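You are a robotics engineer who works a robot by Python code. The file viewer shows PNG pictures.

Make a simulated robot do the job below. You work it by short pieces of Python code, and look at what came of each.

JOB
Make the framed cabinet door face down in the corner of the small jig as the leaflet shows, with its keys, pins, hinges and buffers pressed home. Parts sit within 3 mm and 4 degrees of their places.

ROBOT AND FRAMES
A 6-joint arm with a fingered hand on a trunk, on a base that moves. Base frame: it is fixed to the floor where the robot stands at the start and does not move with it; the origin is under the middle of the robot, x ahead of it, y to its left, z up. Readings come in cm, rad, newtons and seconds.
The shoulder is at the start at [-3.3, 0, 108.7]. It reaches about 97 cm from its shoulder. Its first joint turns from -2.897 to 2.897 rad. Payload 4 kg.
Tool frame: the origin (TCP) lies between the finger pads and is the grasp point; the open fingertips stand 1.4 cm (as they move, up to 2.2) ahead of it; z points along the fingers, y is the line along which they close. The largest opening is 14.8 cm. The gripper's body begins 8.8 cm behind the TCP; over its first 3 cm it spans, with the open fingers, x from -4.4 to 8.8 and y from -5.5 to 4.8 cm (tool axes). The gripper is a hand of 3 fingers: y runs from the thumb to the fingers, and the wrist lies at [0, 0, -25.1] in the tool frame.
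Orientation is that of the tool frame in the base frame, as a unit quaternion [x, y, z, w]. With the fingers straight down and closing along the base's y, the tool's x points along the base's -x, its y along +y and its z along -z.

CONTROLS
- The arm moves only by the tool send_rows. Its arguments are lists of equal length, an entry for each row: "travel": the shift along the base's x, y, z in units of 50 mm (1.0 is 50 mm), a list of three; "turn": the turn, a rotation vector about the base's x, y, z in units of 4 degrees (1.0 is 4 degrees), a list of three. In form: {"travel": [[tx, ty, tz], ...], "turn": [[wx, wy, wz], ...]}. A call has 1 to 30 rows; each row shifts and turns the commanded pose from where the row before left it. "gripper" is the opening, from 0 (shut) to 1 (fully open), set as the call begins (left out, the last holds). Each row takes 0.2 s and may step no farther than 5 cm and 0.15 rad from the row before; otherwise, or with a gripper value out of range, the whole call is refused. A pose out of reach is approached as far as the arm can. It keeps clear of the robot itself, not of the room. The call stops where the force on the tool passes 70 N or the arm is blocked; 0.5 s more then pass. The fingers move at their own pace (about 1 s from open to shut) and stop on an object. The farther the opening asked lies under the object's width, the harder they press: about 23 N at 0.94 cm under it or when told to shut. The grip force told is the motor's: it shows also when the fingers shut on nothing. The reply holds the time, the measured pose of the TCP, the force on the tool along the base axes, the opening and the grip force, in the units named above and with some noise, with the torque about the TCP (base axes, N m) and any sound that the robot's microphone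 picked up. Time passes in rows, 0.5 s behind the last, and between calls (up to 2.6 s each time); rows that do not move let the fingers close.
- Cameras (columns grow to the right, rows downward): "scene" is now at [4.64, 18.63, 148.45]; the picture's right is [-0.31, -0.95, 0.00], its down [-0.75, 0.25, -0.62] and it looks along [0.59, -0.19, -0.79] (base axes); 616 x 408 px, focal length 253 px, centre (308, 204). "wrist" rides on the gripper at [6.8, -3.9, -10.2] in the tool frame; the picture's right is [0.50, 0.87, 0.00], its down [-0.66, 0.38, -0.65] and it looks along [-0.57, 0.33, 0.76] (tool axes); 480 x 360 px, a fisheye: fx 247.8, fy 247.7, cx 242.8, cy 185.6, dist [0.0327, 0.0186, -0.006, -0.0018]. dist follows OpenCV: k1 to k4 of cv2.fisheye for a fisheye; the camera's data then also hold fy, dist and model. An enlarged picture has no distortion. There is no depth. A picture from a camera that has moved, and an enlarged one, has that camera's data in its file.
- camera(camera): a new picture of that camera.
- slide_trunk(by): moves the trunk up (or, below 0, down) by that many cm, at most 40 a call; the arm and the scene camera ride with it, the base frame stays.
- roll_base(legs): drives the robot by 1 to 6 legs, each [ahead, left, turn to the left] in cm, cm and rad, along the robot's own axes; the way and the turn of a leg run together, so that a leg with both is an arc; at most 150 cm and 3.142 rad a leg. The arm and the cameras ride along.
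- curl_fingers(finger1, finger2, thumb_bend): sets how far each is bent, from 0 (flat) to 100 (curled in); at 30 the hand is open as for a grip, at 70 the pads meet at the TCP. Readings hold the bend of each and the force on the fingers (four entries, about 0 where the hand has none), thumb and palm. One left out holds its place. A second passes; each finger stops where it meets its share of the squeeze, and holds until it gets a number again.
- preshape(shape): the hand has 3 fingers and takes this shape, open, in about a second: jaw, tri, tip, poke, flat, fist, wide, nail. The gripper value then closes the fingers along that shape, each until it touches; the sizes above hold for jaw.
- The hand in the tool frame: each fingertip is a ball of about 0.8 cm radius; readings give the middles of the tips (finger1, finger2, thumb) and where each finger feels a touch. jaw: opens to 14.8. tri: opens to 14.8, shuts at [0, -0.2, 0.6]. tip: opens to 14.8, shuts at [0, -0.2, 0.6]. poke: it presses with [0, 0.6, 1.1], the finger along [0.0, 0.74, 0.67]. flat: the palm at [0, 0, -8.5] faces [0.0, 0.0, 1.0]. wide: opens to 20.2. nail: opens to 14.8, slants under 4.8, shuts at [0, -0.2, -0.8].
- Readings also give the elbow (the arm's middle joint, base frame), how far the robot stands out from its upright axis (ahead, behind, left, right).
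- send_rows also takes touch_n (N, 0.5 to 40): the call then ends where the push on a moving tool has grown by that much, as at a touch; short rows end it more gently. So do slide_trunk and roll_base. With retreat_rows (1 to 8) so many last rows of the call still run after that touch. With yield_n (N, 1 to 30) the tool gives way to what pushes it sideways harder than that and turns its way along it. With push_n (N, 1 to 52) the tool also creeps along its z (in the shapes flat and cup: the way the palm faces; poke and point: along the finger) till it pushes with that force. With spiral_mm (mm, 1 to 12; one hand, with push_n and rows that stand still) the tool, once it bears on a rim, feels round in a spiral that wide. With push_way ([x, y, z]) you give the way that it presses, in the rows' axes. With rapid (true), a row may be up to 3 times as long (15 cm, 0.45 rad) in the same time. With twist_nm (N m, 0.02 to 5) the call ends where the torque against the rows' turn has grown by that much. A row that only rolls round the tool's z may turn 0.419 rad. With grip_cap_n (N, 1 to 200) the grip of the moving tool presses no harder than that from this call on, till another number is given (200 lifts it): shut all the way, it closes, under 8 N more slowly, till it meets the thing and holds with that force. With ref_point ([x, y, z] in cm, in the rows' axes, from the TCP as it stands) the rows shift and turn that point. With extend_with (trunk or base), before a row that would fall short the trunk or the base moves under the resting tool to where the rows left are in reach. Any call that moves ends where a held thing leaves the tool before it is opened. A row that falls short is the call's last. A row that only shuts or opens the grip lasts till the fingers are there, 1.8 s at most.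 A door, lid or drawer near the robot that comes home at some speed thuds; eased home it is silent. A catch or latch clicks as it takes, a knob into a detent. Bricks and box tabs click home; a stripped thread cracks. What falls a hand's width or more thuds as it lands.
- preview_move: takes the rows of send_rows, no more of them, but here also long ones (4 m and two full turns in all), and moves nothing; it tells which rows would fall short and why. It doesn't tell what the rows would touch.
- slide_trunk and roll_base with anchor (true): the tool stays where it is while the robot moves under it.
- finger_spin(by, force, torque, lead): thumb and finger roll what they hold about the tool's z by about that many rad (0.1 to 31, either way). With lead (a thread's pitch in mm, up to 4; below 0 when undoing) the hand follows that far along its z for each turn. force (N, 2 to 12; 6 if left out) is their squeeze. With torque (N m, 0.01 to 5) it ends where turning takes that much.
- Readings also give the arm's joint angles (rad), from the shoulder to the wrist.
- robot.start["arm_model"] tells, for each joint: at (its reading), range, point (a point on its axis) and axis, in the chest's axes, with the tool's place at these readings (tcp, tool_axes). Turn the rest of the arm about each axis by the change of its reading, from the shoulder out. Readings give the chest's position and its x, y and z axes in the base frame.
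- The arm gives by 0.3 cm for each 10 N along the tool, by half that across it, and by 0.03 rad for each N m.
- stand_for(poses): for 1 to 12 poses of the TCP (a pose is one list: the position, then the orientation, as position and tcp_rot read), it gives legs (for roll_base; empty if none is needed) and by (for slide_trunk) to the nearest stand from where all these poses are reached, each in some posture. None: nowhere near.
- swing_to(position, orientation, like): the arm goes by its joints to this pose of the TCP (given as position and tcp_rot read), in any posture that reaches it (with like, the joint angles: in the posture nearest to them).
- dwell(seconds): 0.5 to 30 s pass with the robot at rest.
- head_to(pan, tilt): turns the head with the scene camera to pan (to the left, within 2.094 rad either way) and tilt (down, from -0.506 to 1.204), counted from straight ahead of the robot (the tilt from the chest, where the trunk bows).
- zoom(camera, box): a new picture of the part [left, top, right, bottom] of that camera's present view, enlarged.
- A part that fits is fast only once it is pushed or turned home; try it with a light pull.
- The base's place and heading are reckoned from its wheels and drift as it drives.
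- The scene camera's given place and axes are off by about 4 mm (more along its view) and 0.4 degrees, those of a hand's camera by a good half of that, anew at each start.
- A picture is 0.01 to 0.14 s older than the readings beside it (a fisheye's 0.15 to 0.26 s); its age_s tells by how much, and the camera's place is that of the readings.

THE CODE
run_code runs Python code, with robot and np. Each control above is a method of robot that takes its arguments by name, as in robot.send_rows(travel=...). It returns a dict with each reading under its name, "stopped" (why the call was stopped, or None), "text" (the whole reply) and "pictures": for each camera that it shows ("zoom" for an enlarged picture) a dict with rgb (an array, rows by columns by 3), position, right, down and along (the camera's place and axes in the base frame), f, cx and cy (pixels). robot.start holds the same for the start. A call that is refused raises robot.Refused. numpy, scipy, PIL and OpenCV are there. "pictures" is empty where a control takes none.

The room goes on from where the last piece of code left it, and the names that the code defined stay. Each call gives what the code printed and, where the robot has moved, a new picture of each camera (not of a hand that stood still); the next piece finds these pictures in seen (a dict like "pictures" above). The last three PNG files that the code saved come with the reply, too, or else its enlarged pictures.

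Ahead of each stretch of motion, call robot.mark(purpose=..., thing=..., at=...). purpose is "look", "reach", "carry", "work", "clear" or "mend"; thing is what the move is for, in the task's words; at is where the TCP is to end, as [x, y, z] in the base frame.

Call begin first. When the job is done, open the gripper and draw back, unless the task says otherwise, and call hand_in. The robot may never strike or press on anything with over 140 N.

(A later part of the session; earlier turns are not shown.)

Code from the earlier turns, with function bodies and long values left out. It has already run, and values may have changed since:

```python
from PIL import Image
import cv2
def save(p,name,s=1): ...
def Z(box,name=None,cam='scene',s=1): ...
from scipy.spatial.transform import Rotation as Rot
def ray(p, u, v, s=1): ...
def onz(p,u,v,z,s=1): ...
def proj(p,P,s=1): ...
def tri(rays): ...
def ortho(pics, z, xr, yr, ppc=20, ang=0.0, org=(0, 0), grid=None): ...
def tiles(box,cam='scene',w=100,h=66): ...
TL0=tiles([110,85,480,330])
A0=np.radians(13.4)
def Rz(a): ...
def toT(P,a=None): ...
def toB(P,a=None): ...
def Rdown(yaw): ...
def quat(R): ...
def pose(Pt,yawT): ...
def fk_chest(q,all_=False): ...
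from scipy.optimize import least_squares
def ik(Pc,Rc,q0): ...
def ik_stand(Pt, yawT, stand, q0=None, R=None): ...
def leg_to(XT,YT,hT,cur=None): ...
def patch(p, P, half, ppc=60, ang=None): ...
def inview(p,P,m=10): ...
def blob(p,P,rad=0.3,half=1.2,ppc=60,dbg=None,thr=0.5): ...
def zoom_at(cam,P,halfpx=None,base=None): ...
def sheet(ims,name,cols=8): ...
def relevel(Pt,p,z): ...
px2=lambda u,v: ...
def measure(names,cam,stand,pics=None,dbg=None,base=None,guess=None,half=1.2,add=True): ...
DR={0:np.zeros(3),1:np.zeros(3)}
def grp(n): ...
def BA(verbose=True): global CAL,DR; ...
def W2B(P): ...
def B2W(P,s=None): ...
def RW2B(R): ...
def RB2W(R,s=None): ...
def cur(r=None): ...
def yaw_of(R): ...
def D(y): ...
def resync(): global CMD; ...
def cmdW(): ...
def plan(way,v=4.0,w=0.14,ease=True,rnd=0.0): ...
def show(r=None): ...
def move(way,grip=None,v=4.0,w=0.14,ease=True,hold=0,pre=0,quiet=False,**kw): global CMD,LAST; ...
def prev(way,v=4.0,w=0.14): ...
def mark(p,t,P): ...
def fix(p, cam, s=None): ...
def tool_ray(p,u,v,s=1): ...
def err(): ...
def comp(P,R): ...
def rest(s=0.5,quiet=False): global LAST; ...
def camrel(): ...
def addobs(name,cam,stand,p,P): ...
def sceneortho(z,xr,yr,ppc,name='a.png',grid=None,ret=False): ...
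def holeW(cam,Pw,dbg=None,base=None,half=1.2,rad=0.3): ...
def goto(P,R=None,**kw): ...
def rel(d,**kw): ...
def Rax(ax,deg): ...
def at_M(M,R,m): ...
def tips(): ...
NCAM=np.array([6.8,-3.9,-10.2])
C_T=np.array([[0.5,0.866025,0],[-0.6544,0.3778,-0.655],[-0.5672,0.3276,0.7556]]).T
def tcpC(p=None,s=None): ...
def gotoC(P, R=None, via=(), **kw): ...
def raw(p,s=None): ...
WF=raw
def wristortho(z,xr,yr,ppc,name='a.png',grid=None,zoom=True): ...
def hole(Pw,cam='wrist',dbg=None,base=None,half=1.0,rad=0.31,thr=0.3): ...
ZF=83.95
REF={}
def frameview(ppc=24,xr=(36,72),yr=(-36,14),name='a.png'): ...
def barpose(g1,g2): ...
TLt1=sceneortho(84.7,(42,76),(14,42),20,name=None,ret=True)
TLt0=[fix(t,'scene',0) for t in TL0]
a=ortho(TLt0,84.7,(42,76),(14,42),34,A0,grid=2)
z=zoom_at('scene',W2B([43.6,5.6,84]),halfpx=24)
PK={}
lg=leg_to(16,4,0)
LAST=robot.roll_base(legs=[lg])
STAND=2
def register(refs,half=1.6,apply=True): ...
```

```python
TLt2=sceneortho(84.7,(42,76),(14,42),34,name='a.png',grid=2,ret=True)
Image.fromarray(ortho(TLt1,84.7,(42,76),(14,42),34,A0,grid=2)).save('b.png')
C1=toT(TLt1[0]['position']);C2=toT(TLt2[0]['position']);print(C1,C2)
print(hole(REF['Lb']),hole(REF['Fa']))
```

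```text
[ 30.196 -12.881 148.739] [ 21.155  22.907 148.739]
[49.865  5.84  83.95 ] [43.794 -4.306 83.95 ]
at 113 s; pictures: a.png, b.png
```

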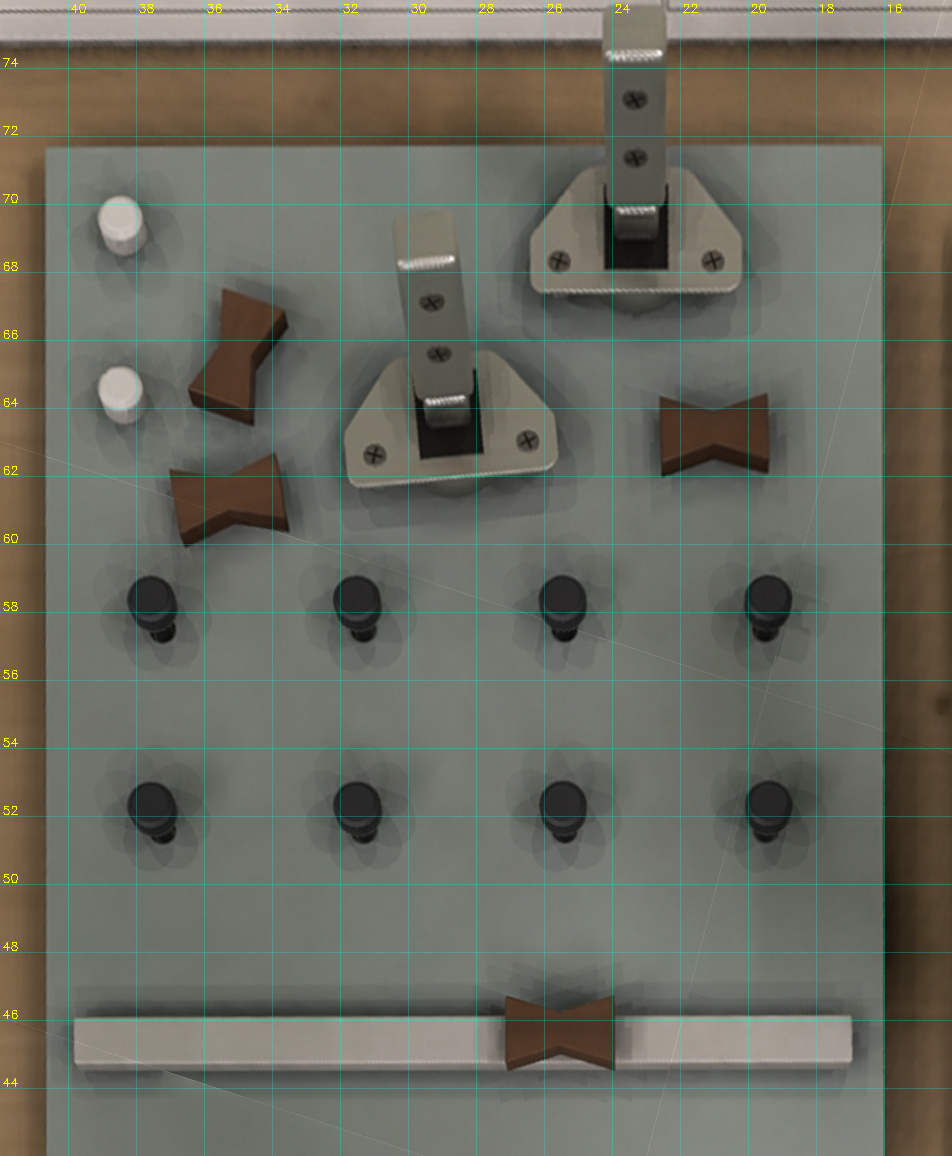

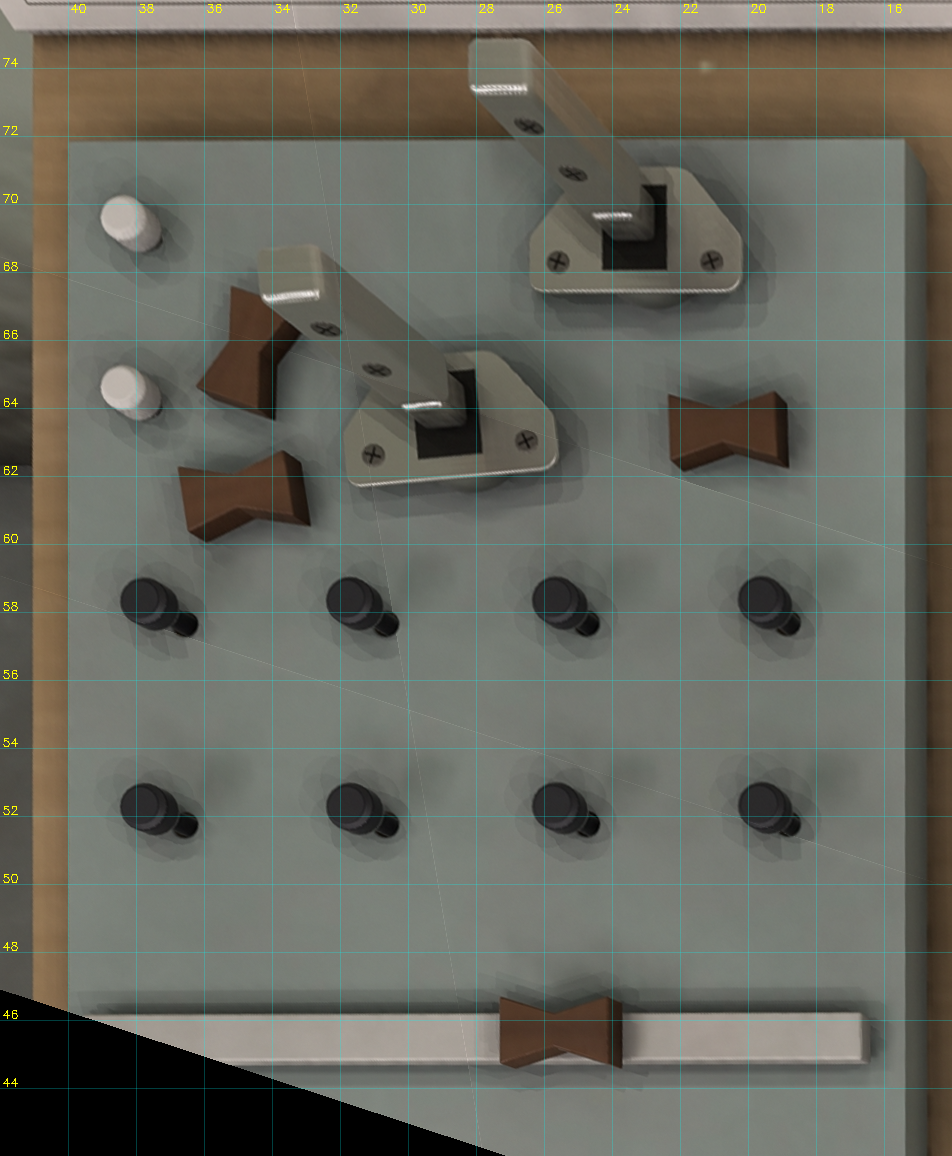

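```python
def tp(a,b):
    rs=[]
    for (u,v),C in ((a,C2),(b,C1)):
        P=np.array([76-(v+.5)/34,42-(u+.5)/34,84.7]);d=P-C;rs.append((C,d/np.linalg.norm(d)))
    return tri(rs)
for k,a,b in [('tray c',(46,147),(68,142)),('tray cR',(883,145),(904,139)),('rail c',(852,1016),(862,1013)),
 ('K1 TL',(506,996),(501,997)),('K1 TR',(613,996),(608,997)),('K2 TL',(660,397),(668,394)),('K2 TR',(767,395),(775,392)),
 ('K3 TL',(170,470),(178,467)),('K3 TR',(275,454),(283,450)),('K4 TL',(223,289),(231,286)),('K4 BL',(189,390),(197,387)),
 ('pin11',(769,800),(759,800)),('pin24',(151,595),(142,595)),('pinhole',(766,829),(789,825)),('buf1',(120,385),(120,383)),('buf2',(120,215),(120,213)),
 ('h1 scL',(375,455),(373,455)),('h1 scR',(527,441),(526,440)),('h2 scL',(559,261),(558,261)),('h2 scR',(713,261),(711,260)),
 ('h1 top front',(427,263),(291,295)),('h1 top back',(423,212),(288,246)),('h1 s1',(432,302),(326,329)),('h1 s2',(439,354),(377,370)),('h1 knuckle',(445,402),(422,406)),('h2 top front',(635,55),(499,89))]:
    print(k,*tp(a,b))
```

```text
tray c [72.574 40.953 83.533] [0.01, 0.01]
tray cR [72.626 15.894 83.567] [0.01, 0.01]
rail c [46.319 16.878 84.163] [0.01, 0.01]
K1 TL [46.592 27.087 84.958] [0.0, 0.0]
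K1 TR [46.592 23.952 84.958] [0.0, 0.0]
K2 TL [64.618 22.574 84.261] [0.01, 0.01]
K2 TR [64.677 19.405 84.262] [0.01, 0.01]
K3 TL [62.46  37.087 84.256] [0.01, 0.01]
K3 TR [62.959 33.983 84.238] [0.02, 0.02]
K4 TL [67.82  35.517 84.257] [0.01, 0.01]
K4 BL [64.829 36.524 84.256] [0.01, 0.01]
pin11 [52.254 19.401 85.186] [0.03, 0.03]
pin24 [58.269 37.456 85.124] [0.03, 0.03]
pinhole [52.151 19.386 83.494] [0.02, 0.02]
buf1 [64.718 38.474 84.658] [0.02, 0.02]
buf2 [69.72  38.474 84.659] [0.02, 0.02]
h1 scL [62.548 30.945 84.796] [0.01, 0.01]
h1 scR [63.011 26.487 84.732] [0.01, 0.01]
h2 scL [68.277 25.543 84.749] [0.0, 0.0]
h2 scR [68.269 21.02  84.784] [0.02, 0.02]
h1 top front [63.57  28.781 91.103] [0.02, 0.02]
h1 top back [64.899 28.882 91.094] [0.0, 0.0]
h1 s1 [63.416 28.768 89.835] [0.0, 0.0]
h1 s2 [63.412 28.773 87.81 ] [0.0, 0.0]
h1 knuckle [63.409 28.794 85.858] [0.02, 0.02]
h2 top front [69.026 23.269 91.134] [0.0, 0.0]
at 113 s; pictures: none, as the robot has not moved
```

```python
KEY={'K1':(np.array([45.62,25.52,84.95]),90.0),'K2':(np.array([63.68,20.97,84.25]),91.0),'K3':(np.array([61.75,35.38,84.25]),99.1),'K4':(np.array([66.02,35.10,84.25]),-18.5)}
mark('reach','key',[45.6,26.4,85.3])
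LAST=robot.preshape(shape='nail');resync();show()
# yaw 180: tool y = -Y', key centre 0.86 along tool y
way=[([45.0,18,92.5],D(180)),([45.62,26.38,88.3],D(180))]
prev(way)
move(way,grip=2.6/14.8,hold=2);print(tcpC())
z=zoom_at('scene',W2B([45.6,26.4,90]),halfpx=40);save(z,'a.png',2)
Z([150,80,340,270],'b.png',cam='wrist',s=2);
```

```text
t=113.6 stop=None P=[44.073  5.622 91.74 ] yaw=-179.79 tilt=0.47 dcmd=[0. 0. 0.] F=[-0.245  0.264 -0.2  ] T=[-0.014 -0.017 -0.02 ] w=14.25 gf=0.0
   tips [[6.91, 3.99, 0.53], [-7.05, 4.05, 0.66], [0.05, -8.13, 0.56]] ff [0.0, 0.1, 0.0, 0.0, 0.0, 0.0] bend [30.0, 30.0, 32.0] q [-0.051, 0.019, 0.0, 2.435, -0.026, 0.518, 1.634]
7 every row is in reach
fingertips at the last pose, as now bent (base frame): [[46.4, 33.2, 87.8], [32.7, 29.8, 87.8], [36.7, 43.4, 87.8]]
t=115.9 stop=None P=[45.642 26.407 88.3  ] yaw=-179.79 tilt=0.00 dcmd=[0.022 0.027 0.   ] F=[-0.366  0.19  -0.2  ] T=[-0.046  0.021  0.   ] w=2.91 gf=5.2
   tips [[1.76, 1.05, -0.81], [-1.86, 1.04, -0.85], [0.0, -2.33, -0.8]] ff [0.1, 0.1, 0.0, 0.0, 0.1, 0.1] bend [68.0, 68.0, 55.0] q [-0.614, 0.288, 0.0, 2.194, -0.185, 0.534, 2.328]
   > mean force: [-0.02, -0.19, -0.11]
   > joints allow a turn about the tool's z of: [0.698, -5.236]
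(array([45.581, 26.322, 88.401]), array([[ 1.   ,  0.004,  0.002],
       [ 0.004, -1.   ,  0.002],
       [ 0.002, -0.002, -1.   ]]))
at 116 s; pictures: scene, wrist, a.png, b.png
```

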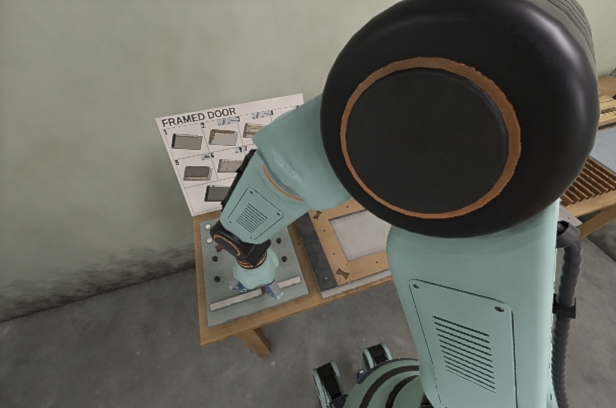

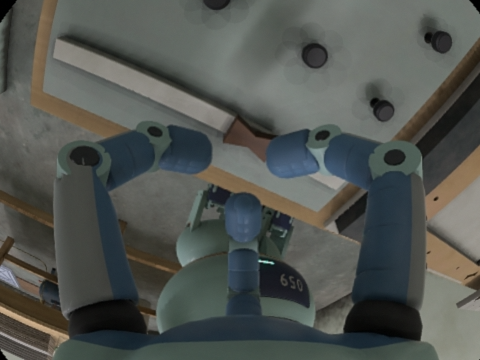

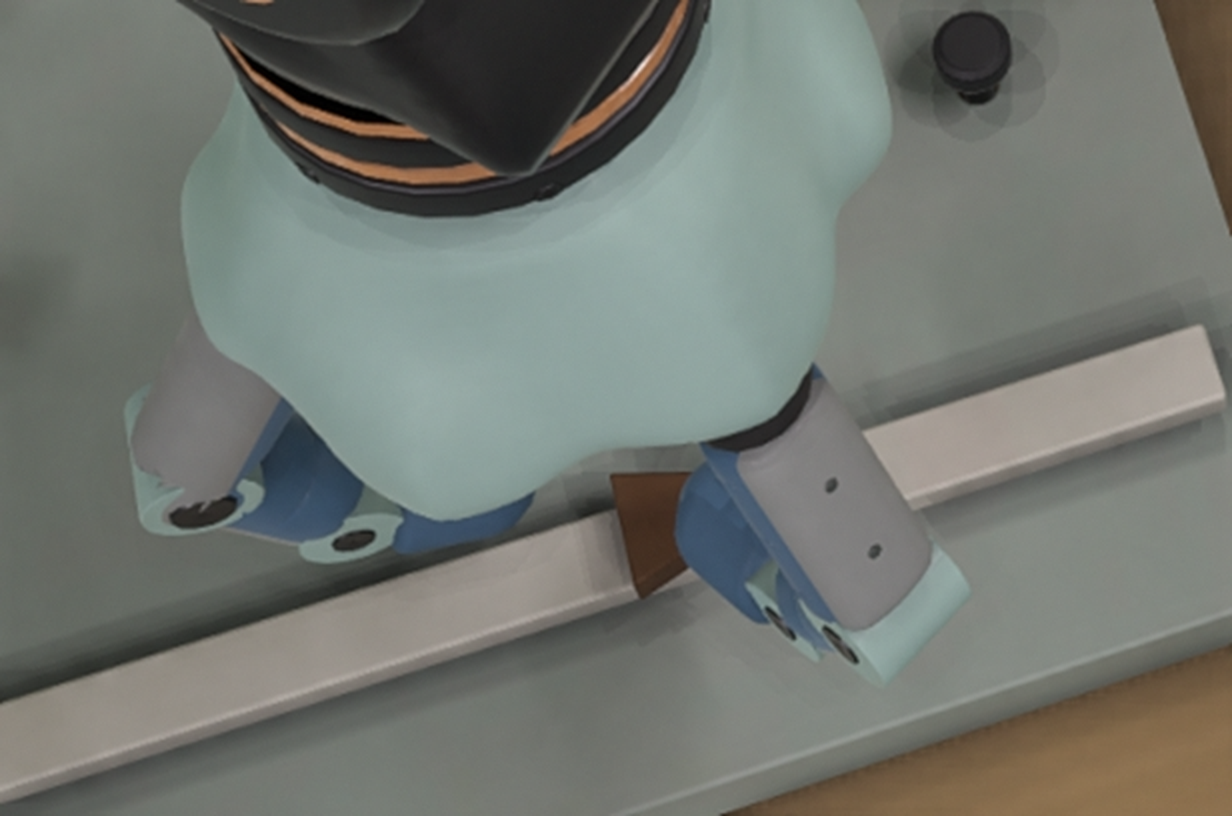

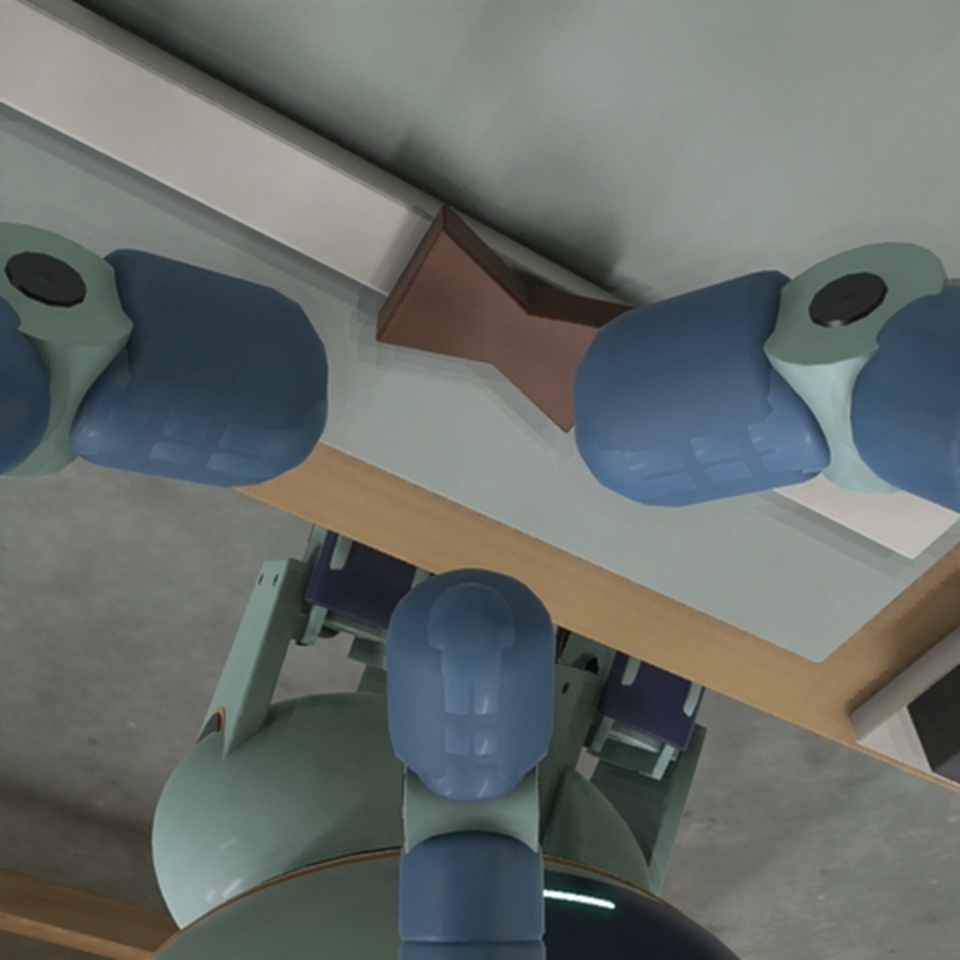

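```python
KL,KW,KN=1.58,0.975,0.46
def keypoly(c,ang,L=KL,W=KW,N=KN):
    a=np.radians(ang);u=np.array([np.cos(a),np.sin(a)]);v=np.array([-u[1],u[0]])
    return np.array([np.array(c[:2])+p*u+q*v for p,q in [(L,W),(0,N),(-L,W),(-L,-W),(0,-N),(L,-W)]])
def closeup(Pw,half=3.0,ppc=100,cam='wrist'):
    b=robot.camera(camera=cam)['pictures'][cam]
    uv=proj(b,[W2B(np.array(Pw)+[i*half,j*half,0]) for i in (-1,1) for j in (-1,1)]);h,w=b['rgb'].shape[:2]
    box=[max(0,uv[:,0].min()),max(0,uv[:,1].min()),min(w,uv[:,0].max()),min(h,uv[:,1].max())]
    f=(lambda p:WF(p)) if cam=='wrist' else (lambda p:fix(p,'scene'))
    z=f(Z(box,cam=cam));z2=zoom_at(cam,W2B(Pw),base=b,halfpx=50 if cam=='wrist' else None)
    pics=[f(b),z]+([f(z2)] if z2 is not None else [])
    return pics
def crop(pics,Pw,half=3.0,ppc=100):
    return ortho(pics,Pw[2],(Pw[0]-half,Pw[0]+half),(Pw[1]-half,Pw[1]+half),ppc,A0)
def topx(P,Pw,half=3.0,ppc=100):
    P=np.atleast_2d(P);return np.stack([(Pw[1]+half-P[:,1])*ppc-0.5,(Pw[0]+half-P[:,0])*ppc-0.5],1)
def frompx(u,v,Pw,half=3.0,ppc=100): return np.array([Pw[0]+half-(v+.5)/ppc,Pw[1]+half-(u+.5)/ppc,Pw[2]])
def draw(im,P,Pw,col=(0,255,0),half=3.0,ppc=100):
    cv2.polylines(im,[np.round(topx(P,Pw,half,ppc)*8).astype(np.int32)],True,col,1,cv2.LINE_AA,3)
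c,a=KEY['K1'];pics=closeup(c);im=crop(pics,c);im=np.clip(im*1.5,0,255).astype(np.uint8);draw(im,keypoly(c,a),c);Image.fromarray(im).save('a.png')
```

```text
at 116 s; pictures: a.png
```

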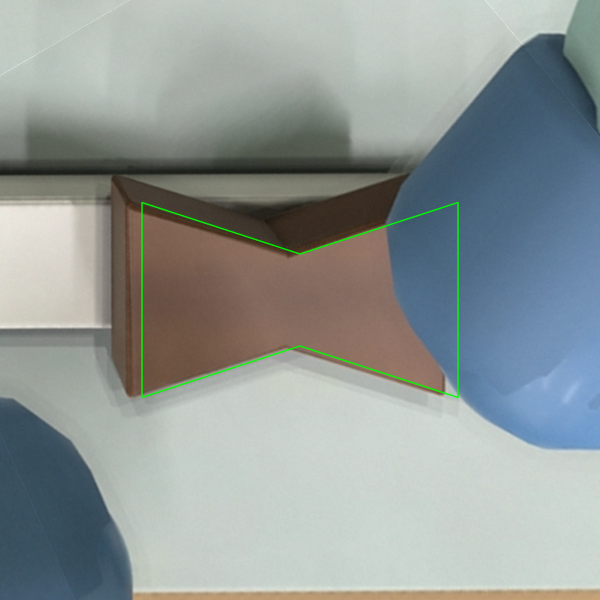

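```python
gotoC([45.5,26.46,85.0],D(180),v=1.5,quiet=True)
rel([0,0,-1.3],v=0.25,ease=False,touch_n=2)
print(tcpC()[0])
move([],grip=0,hold=4,grip_cap_n=5)
print(tcpC()[0])
Z([170,70,320,220],'b.png',cam='wrist',s=2);
```

```text
tcpC [45.594 26.437 85.026] yaw 179.69 zaxis [ 0.003  0.    -1.   ]
t=118.8 stop=stopped in row 6: the force on the tool changed by as much as was asked; the commanded pose now lies on the row's line, as far along as the tool got P=[45.662 26.577 84.34 ] yaw=179.76 tilt=0.11 dcmd=[0.101 0.032 0.741] F=[-0.672 -0.662  1.1  ] T=[ 0.01  -0.002  0.02 ] w=2.61 gf=0.1
   tips [[1.76, 1.05, -0.81], [-1.88, 1.07, -0.81], [0.01, -2.14, -0.82]] ff [0.1, 0.0, 0.0, 0.0, 1.1, 0.0] bend [69.0, 68.0, 56.0] q [-0.609, 0.389, 0.0, 2.199, -0.225, 0.429, 2.377]
   > touch: [-, -, [-0.02, -2.15, -0.09]]
   > joints allow a turn about the tool's z of: [0.524, -5.411]
   > stopped in row 6: the force on the tool changed by as much as was asked; the commanded pose now lies on the row's line, as far along as the tool got
[45.651 26.53  84.249]
t=120.5 stop=None P=[45.515 26.52  84.3  ] yaw=179.76 tilt=0.11 dcmd=[-0.147 -0.057 -0.04 ] F=[-1.933 -0.772 -0.1  ] T=[ 0.015 -0.024 -0.01 ] w=1.28 gf=3.6
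   tips [[1.09, 0.63, -0.91], [-1.39, 0.68, -0.76], [-0.05, -1.35, -0.86]] ff [2.1, 4.1, 0.1, 0.0, 1.6, 0.0] bend [73.0, 71.0, 60.0] q [-0.611, 0.387, 0.0, 2.201, -0.227, 0.429, 2.381]
   > mean force: [-0.66, -0.52, 0.34]
   > touch: [[0.49, 0.39, -0.81], [-0.7, 0.69, -0.38], [-0.01, -0.63, -0.86]]
   > joints allow a turn about the tool's z of: [0.524, -5.411]
[45.55  26.554 84.109]
at 120 s; pictures: scene, wrist, b.png
```

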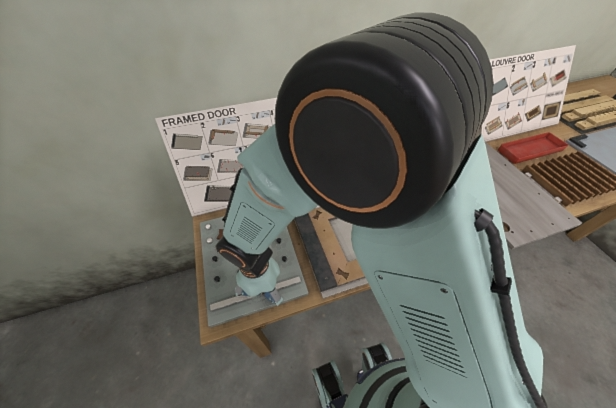

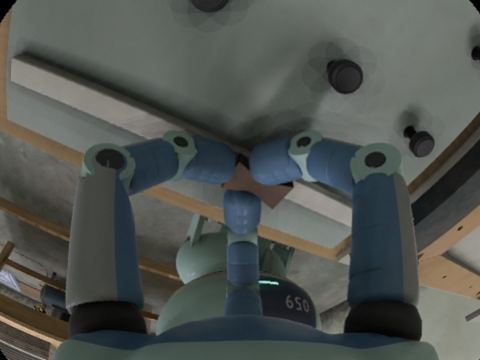

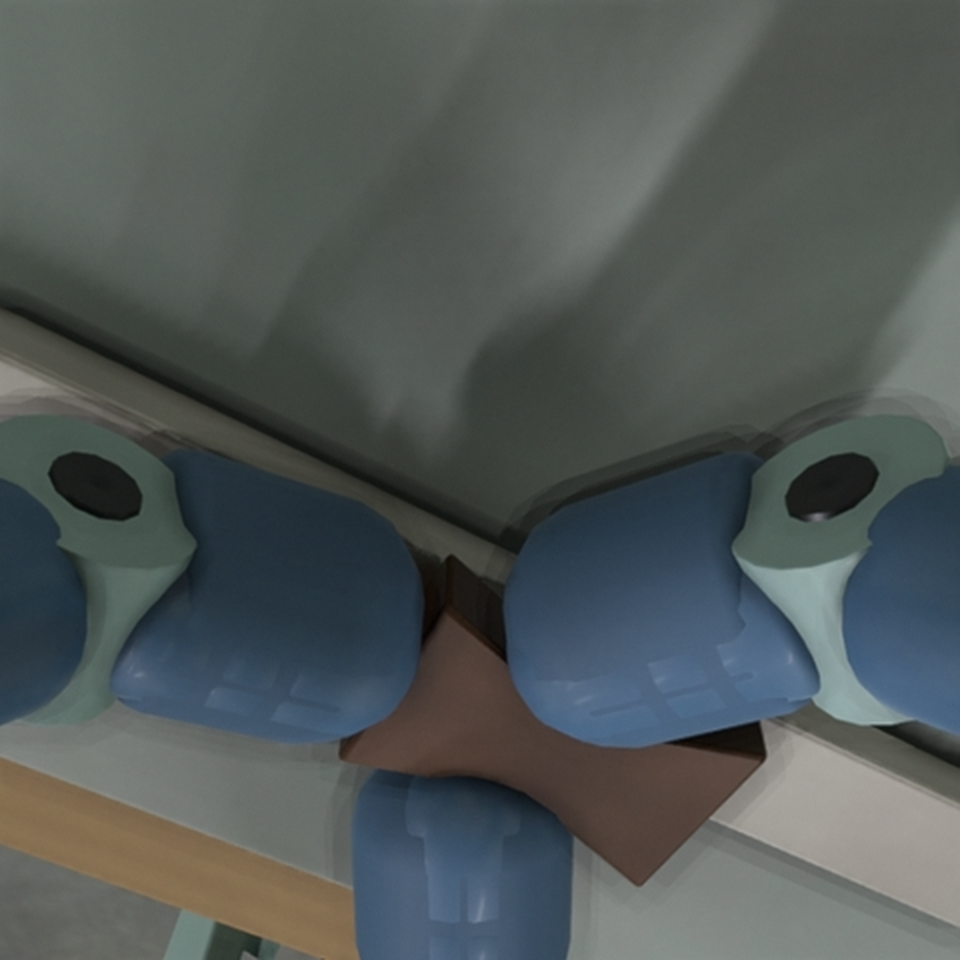

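```python
mark('carry','key',[43.6,5.6,85])
rel([0,0,2.0],v=0.8,ease=False,hold=1)
print(tcpC()[0])
Z([190,110,310,230],'b.png',cam='wrist',s=2);
z=zoom_at('scene',W2B([45.6,26.4,87]),halfpx=30);save(z,'a.png',1.5)
```

```text
t=121.5 stop=None P=[45.638 26.521 86.43 ] yaw=179.76 tilt=0.11 dcmd=[-0.024 -0.056  0.09 ] F=[-0.26  -0.658  0.4  ] T=[-0.012 -0.007 -0.01 ] w=1.33 gf=4.8
   tips [[1.09, 0.63, -0.91], [-1.3, 0.76, -0.82], [-0.05, -1.35, -0.86]] ff [2.6, 3.3, 0.1, 0.0, 1.7, 0.0] bend [73.0, 72.0, 60.0] q [-0.614, 0.339, 0.0, 2.199, -0.204, 0.48, 2.36]
   > touch: [[0.48, 0.35, -0.95], [-0.66, 0.44, -0.84], [-0.04, -0.71, -0.89]]
   > joints allow a turn about the tool's z of: [0.524, -5.236]
[45.616 26.554 86.19 ]
at 122 s; pictures: scene, wrist, b.png, a.png
```

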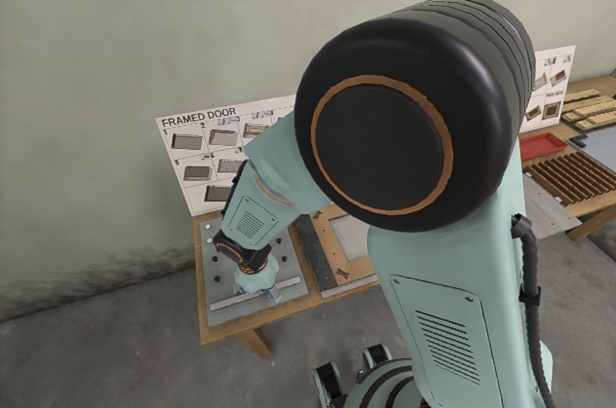

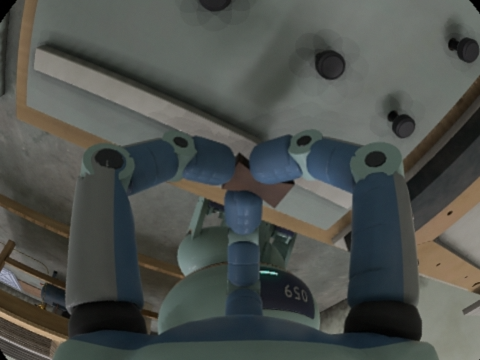

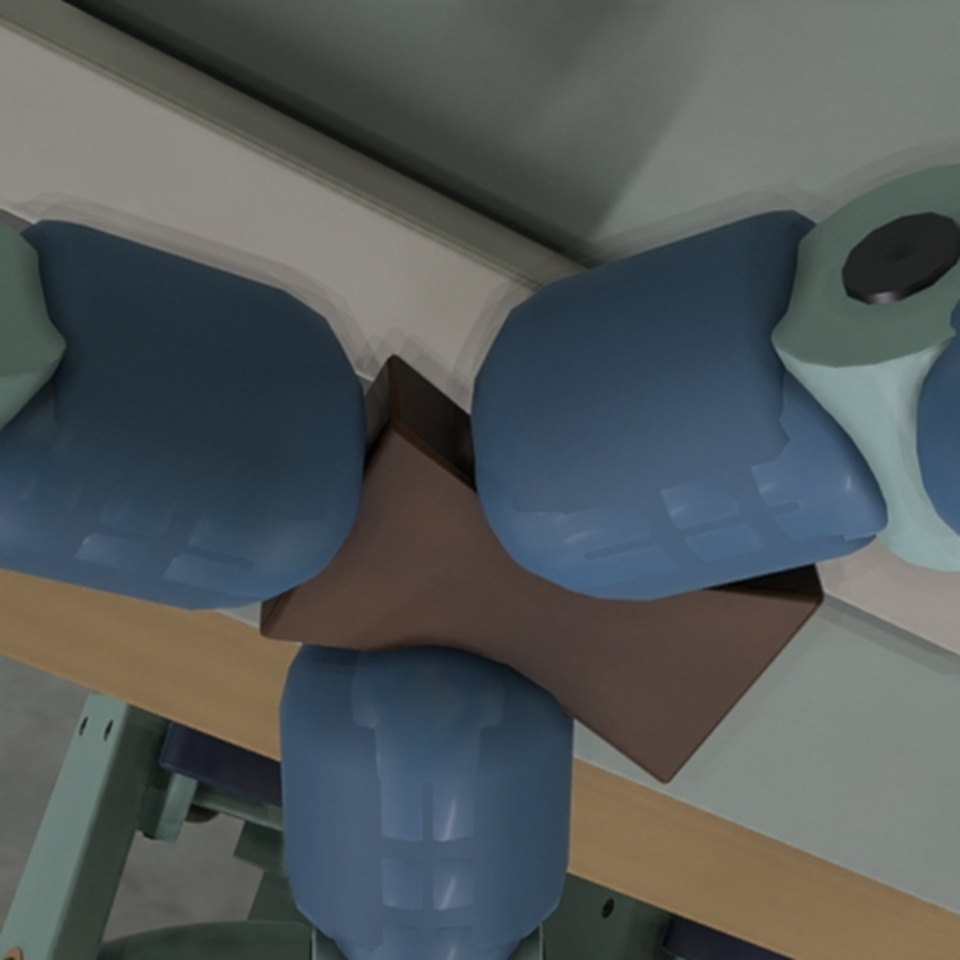

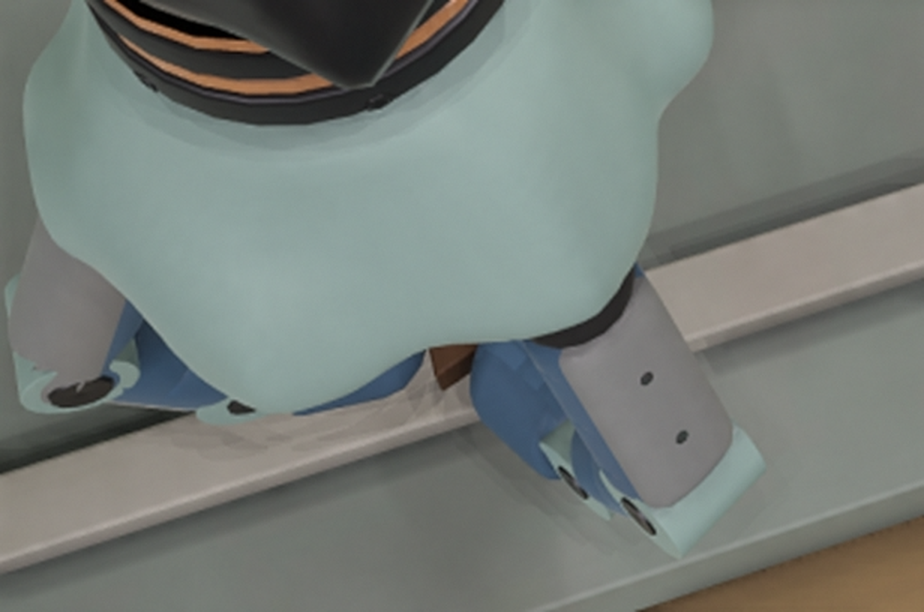

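```python
def toolpic(p):
    q=dict(p);q.update(position=NCAM.copy(),right=C_T[:,0],down=C_T[:,1],along=C_T[:,2]);return q
def keycorners(x,y,z,a,rx=0,ry=0):
    R=Rot.from_euler('xyz',[rx,ry,a],degrees=True).as_matrix()
    return np.array([[KW,-KL,0],[-KW,-KL,0],[-KW,KL,0],[KW,KL,0]])@R.T+[x,y,z]
def keyfit(p,uv,s=2):
    q=toolpic(p);uv=np.array(uv,float)
    a=least_squares(lambda x:(proj(q,keycorners(*x),s)-uv).ravel(),[0,0.8,-0.8,0])
    b=least_squares(lambda x:(proj(q,keycorners(*x),s)-uv).ravel(),[*a.x,0,0])
    print('flat',a.x,np.abs(a.fun).max().round(1),'free',b.x,np.abs(b.fun).max().round(1));return a.x
zk=Z([190,110,310,230],cam='wrist')
kx=keyfit(zk,[(393,419),(260,633),(667,783),(825,598)])
# near-left pocket: long axis along (1,1)/sqrt2 ; thumb on either end
def keyTCP(pk,yaw,k=(0,0.86),z=None):
    R=D(yaw);P=np.array(pk,float)-R@[k[0],k[1],0]
    if z is not None:P[2]=z
    return P
G=keyTCP(PK['FL'],135+0,z=86.3);print(G,D(135)[:,1])
resync()
way=[([45.3,21,87.6],D(172)),([44.6,10,87.6],D(142)),(G,D(135))]
prev(way,v=3)
move(way,v=3,hold=2);print(tcpC())
zk=Z([170,50,330,210],'b.png',cam='wrist',s=2);
```

```text
flat [ 0.101  0.884 -0.821 -2.988] 1.3 free [ 0.115  0.874 -0.841 -2.831  0.381  0.114] 0.7
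[44.258  6.208 86.3  ] [-0.707 -0.707  0.   ]
9 every row is in reach
fingertips at the last pose, as now bent (base frame): [[42.5, 14.4, 87.0], [40.4, 15.6, 86.9], [42.7, 16.7, 87.0]]
t=123.9 stop=None P=[44.108  6.158 86.   ] yaw=135.11 tilt=0.11 dcmd=[-0.15 -0.05 -0.3 ] F=[ 0.51  -0.019 -0.5  ] T=[-0.017 -0.027  0.02 ] w=1.29 gf=5.0
   tips [[1.09, 0.63, -0.91], [-1.3, 0.76, -0.82], [0.09, -1.25, -0.85]] ff [3.4, 3.6, 0.0, 0.0, 2.5, 0.0] bend [73.0, 72.0, 60.0] q [-0.065, 0.194, 0.0, 2.454, -0.026, 0.335, 2.436]
   > mean force: [0.32, -0.27, -0.27]
   > touch: [[0.44, 0.42, -0.77], [-0.73, 0.56, -0.77], [0.04, -0.72, -0.91]]
   > joints allow a turn about the tool's z of: [0.524, -5.411]
(array([44.177,  5.893, 85.952]), array([[ 0.708, -0.706, -0.001],
       [-0.706, -0.708,  0.001],
       [-0.002,  0.   , -1.   ]]))
at 124 s; pictures: scene, wrist, b.png
```

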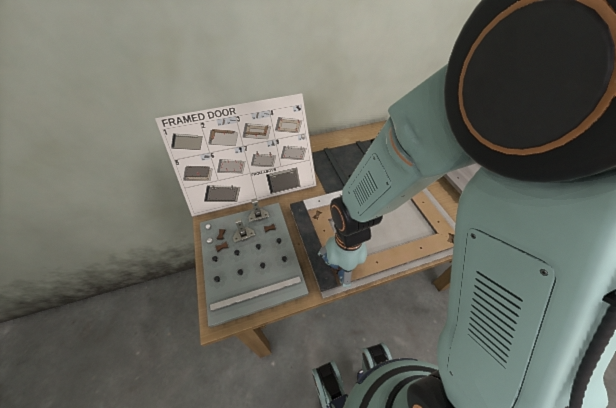

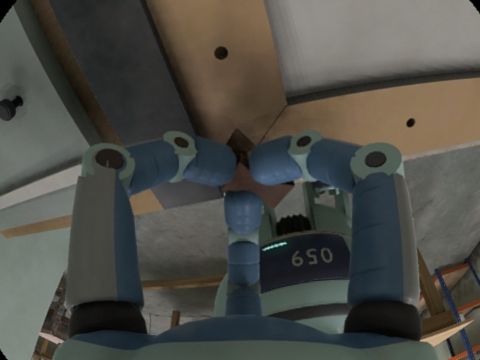

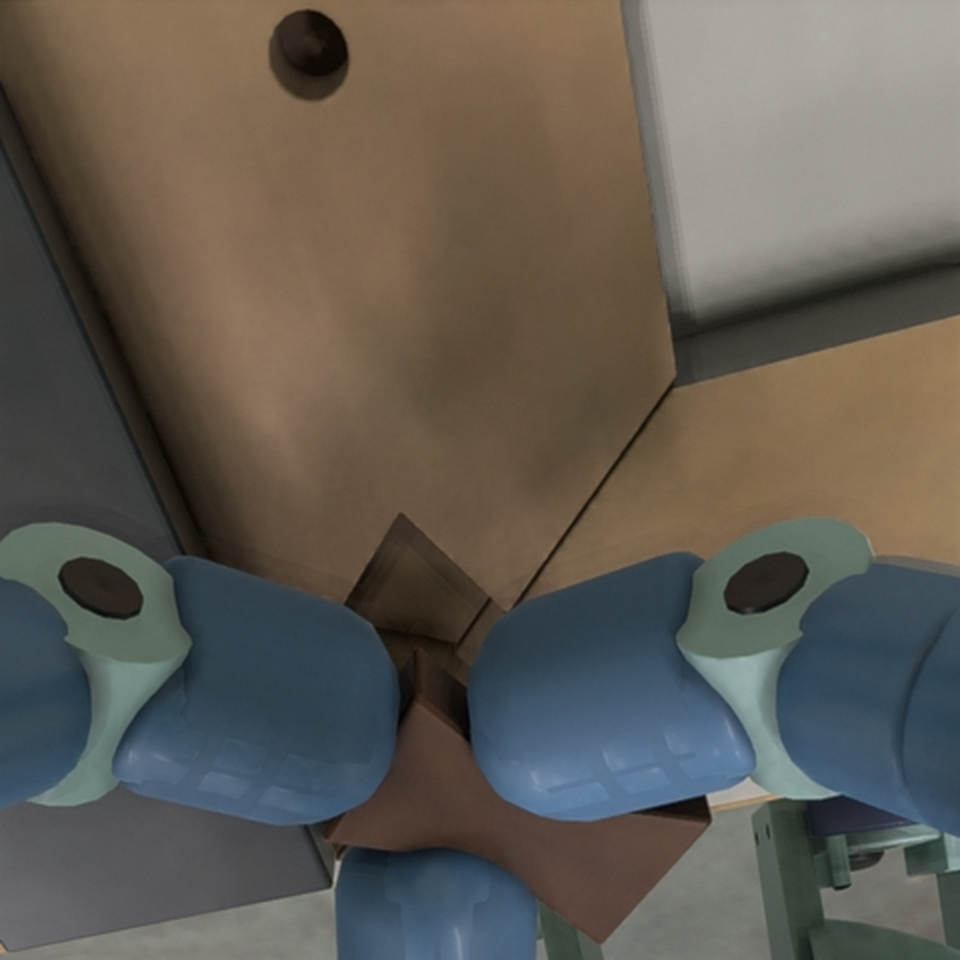

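```python
kx=keyfit(zk,[(419,695),(324,843),(601,944),(712,820)])
def locate(pts,target,z0):
    # pts: list of (world ref xyz, picture, u, v, s); returns target in the tool frame, and frame yaw in tool frame
    Pc,Rc=tcpC();tilt=Rc
    def model(x,P):
        Rw=Rz(np.radians(x[3]))@tilt
        return (np.atleast_2d(P)-(Pc+x[:3]))@Rw
    def f(x): return np.concatenate([(proj(toolpic(p),model(x,P),s)[0]-[u,v])/(p['f']*s)*1000 for P,p,u,v,s in pts])
    r=least_squares(f,np.zeros(4));x=r.x
    print('locate dP',x[:3],'dyaw %.2f'%x[3],'res mrad',np.abs(r.fun).max().round(1))
    return Pc+x[:3],Rz(np.radians(x[3]))@tilt
def holeobs(P,rad=0.31,dbg=None,half=1.0,base=None):
    z=zoom_at('wrist',W2B(P),base=base)
    if z is None: return None
    q=WF(z);r=blob(q,toB(P),rad=rad,dbg=dbg,half=half,thr=0.3)
    if r is None or not(0.8*rad<r[1]<1.25*rad): return None
    u,v=proj(q,r[0])[0];return (np.array(P),z,u,v,1)
dbg=[]
pts=[o for o in (holeobs(REF['Lb'],dbg=dbg),holeobs(REF['Fa'],dbg=dbg),holeobs(REF['Fb'],dbg=dbg)) if o];print(len(pts))
Pt,Rt=locate(pts,None,ZF)
q=toolpic(zk)
for n_,uv in {'pocket corner':(401,513),'inner corner':(676,386)}.items():
    o,d=ray(q,*uv,2);o=Pt+Rt@o;d=Rt@d;print(n_,o+d*(ZF-o[2])/d[2])
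print('TCP',Pt,yaw_of(Rt),'key',Pt+Rt@kx[:3],yaw_of(Rt)-kx[3])
sheet(dbg,'a.png')
```

```text
flat [ 0.018  0.944 -0.758 -2.403] 2.0 free [ 0.066  0.913 -0.825 -1.807  1.378 -0.046] 0.7
2
locate dP [-0.074  0.197  0.166] dyaw -0.18 res mrad 0.0
pocket corner [45.51   6.042 83.95 ]
inner corner [46.12   3.087 83.95 ]
TCP [44.103  6.09  86.118] 134.93023658158702 key [43.448  5.41  86.876] 137.33299007561482
at 124 s; pictures: a.png
```

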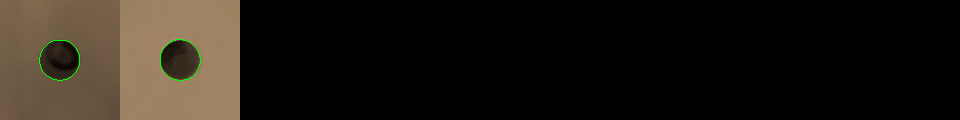

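```python
def shift(d,dyaw=0,about=None,**kw):
    # relative move of the commanded pose; rotation about a point given in the tool frame
    P,R=cmdW();Rn=Rax([0,0,1],dyaw)@R
    a=np.zeros(3) if about is None else np.array(about,float)
    return move([(P+R@a-Rn@a+np.array(d,float),Rn)],**kw)
shift([0.14,0.23,-1.65],-2.7,about=kx[:3],v=0.8,hold=2)
def kstate(refs,uv=None,box=(170,50,330,210)):
    global kx,zk
    pts=[o for o in [holeobs(REF[r]) for r in refs] if o];print(len(pts),'holes')
    Pt,Rt=locate(pts,None,ZF)
    print('TCP',Pt,round(yaw_of(Rt),2),'key',Pt+Rt@kx[:3],round(yaw_of(Rt)-kx[3],2))
    zk=Z(box,cam='wrist');im=cv2.resize(zk['rgb'],None,fx=2,fy=2,interpolation=cv2.INTER_CUBIC);im=np.clip(im*1.3,0,255).astype(np.uint8)
    for u,v in proj(toolpic(zk),keycorners(*kx),2): cv2.circle(im,(int(round(u)),int(round(v))),3,(0,255,0),1)
    Image.fromarray(im).save('b.png');return Pt,Rt
Pt,Rt=kstate(['Lb','Fa'])
```

```text
t=125.2 stop=None P=[44.4    6.346 84.52 ] yaw=132.47 tilt=0.36 dcmd=[-0.03  -0.061 -0.13 ] F=[ 0.351 -1.112  0.1  ] T=[-0.041 -0.     0.01 ] w=1.29 gf=4.7
   tips [[1.09, 0.63, -0.91], [-1.3, 0.76, -0.82], [0.09, -1.25, -0.85]] ff [3.5, 3.6, 0.1, 0.1, 2.1, 0.0] bend [73.0, 72.0, 60.0] q [-0.07, 0.246, 0.0, 2.452, -0.035, 0.286, 2.499]
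   > mean force: [0.47, 0.21, 0.25]
   > touch: [[0.47, 0.48, -0.8], [-0.69, 0.38, -0.87], [-0.07, -0.75, -0.9]]
   > joints allow a turn about the tool's z of: [0.524, -5.411]
2 holes
locate dP [-0.16  -0.139 -0.028] dyaw -0.12 res mrad 0.0
TCP [44.288  6.313 84.437] 132.34 key [43.604  5.664 85.196] 134.74
at 125 s; pictures: scene, wrist, b.png
```

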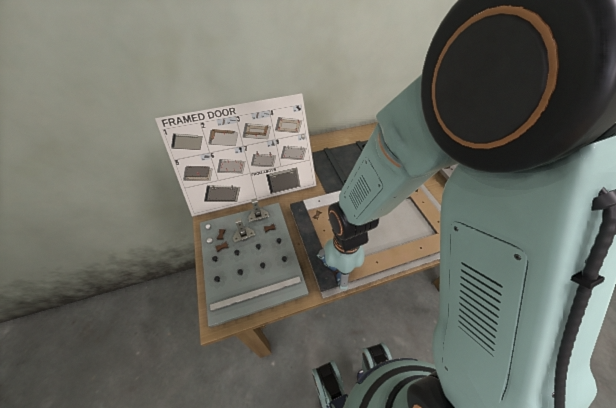

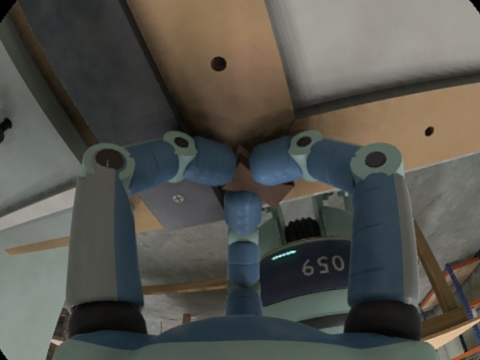

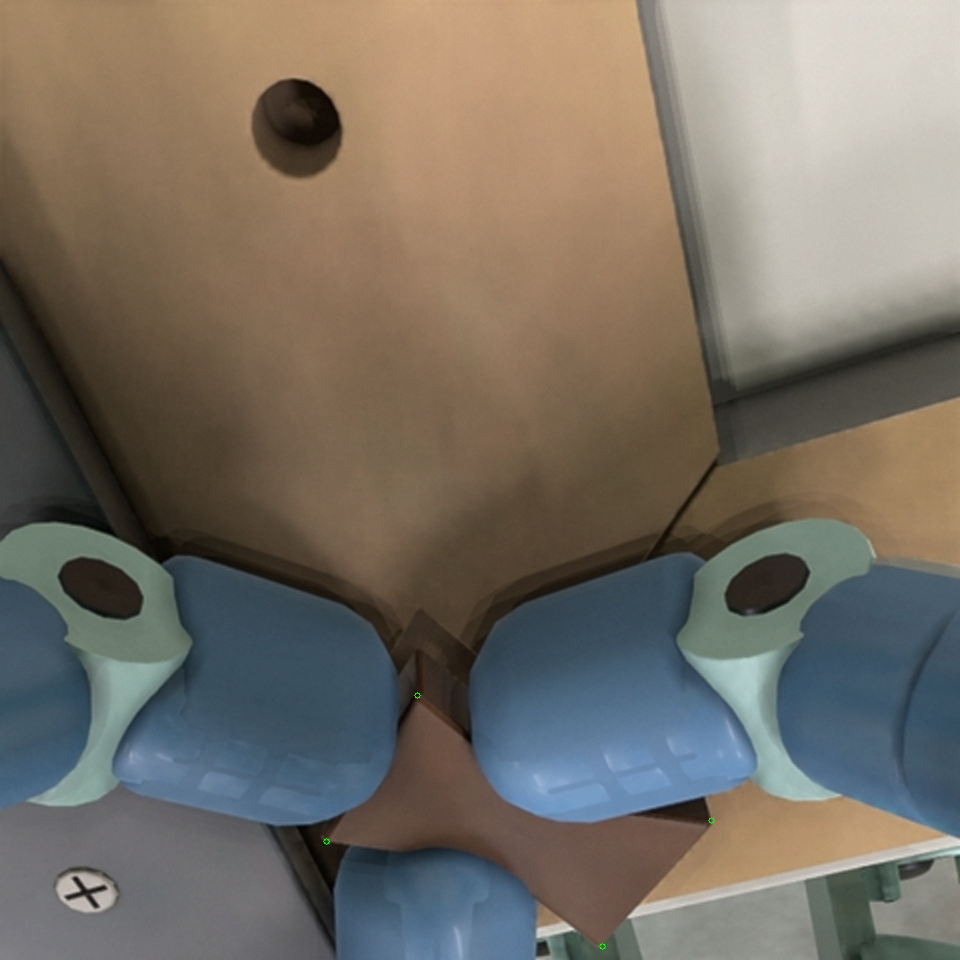

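```python
shift([0.0,-0.02,-0.9],v=0.12,ease=False,touch_n=2.0)
rest(0.5)
Pt,Rt=kstate(['Lb','Fa'])
```

```text
t=126.8 stop=stopped in row 6: the force on the tool changed by as much as was asked; the commanded pose now lies on the row's line, as far along as the tool got P=[44.331  6.403 84.21 ] yaw=132.47 tilt=0.36 dcmd=[-0.098  0.017  0.46 ] F=[-0.603 -0.37   0.7  ] T=[ 0.041  0.    -0.01 ] w=1.29 gf=5.3
   tips [[1.09, 0.63, -0.91], [-1.3, 0.76, -0.82], [0.09, -1.25, -0.85]] ff [3.6, 3.8, 0.0, 0.0, 3.5, 0.1] bend [73.0, 72.0, 60.0] q [-0.07, 0.257, 0.0, 2.452, -0.035, 0.276, 2.496]
   > touch: [[0.52, 0.54, -0.73], [-0.71, 0.44, -0.83], [0.0, -1.3, -0.79]]
   > joints allow a turn about the tool's z of: [0.524, -5.411]
   > stopped in row 6: the force on the tool changed by as much as was asked; the commanded pose now lies on the row's line, as far along as the tool got
t=127.4 stop=None P=[44.341  6.401 84.21 ] yaw=132.47 tilt=0.36 dcmd=[ 0.01  -0.002  0.   ] F=[-0.178 -1.603  0.4  ] T=[0.024 0.015 0.03 ] w=1.29 gf=4.8
   tips [[1.09, 0.63, -0.91], [-1.3, 0.76, -0.82], [0.09, -1.25, -0.85]] ff [3.6, 3.8, 0.0, 0.0, 3.5, 0.0] bend [73.0, 72.0, 60.0] q [-0.07, 0.257, 0.0, 2.45, -0.035, 0.276, 2.498]
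   > mean force: [0.22, -1.09, 0.73]
   > touch: [[0.54, 0.51, -0.84], [-0.65, 0.54, -0.75], [0.04, -1.31, -0.83]]
2 holes
locate dP [-0.123 -0.133 -0.051] dyaw -0.05 res mrad 0.0
TCP [44.324  6.308 84.143] 132.34 key [43.64   5.658 84.902] 134.74
at 127 s; pictures: scene, wrist, b.png
```

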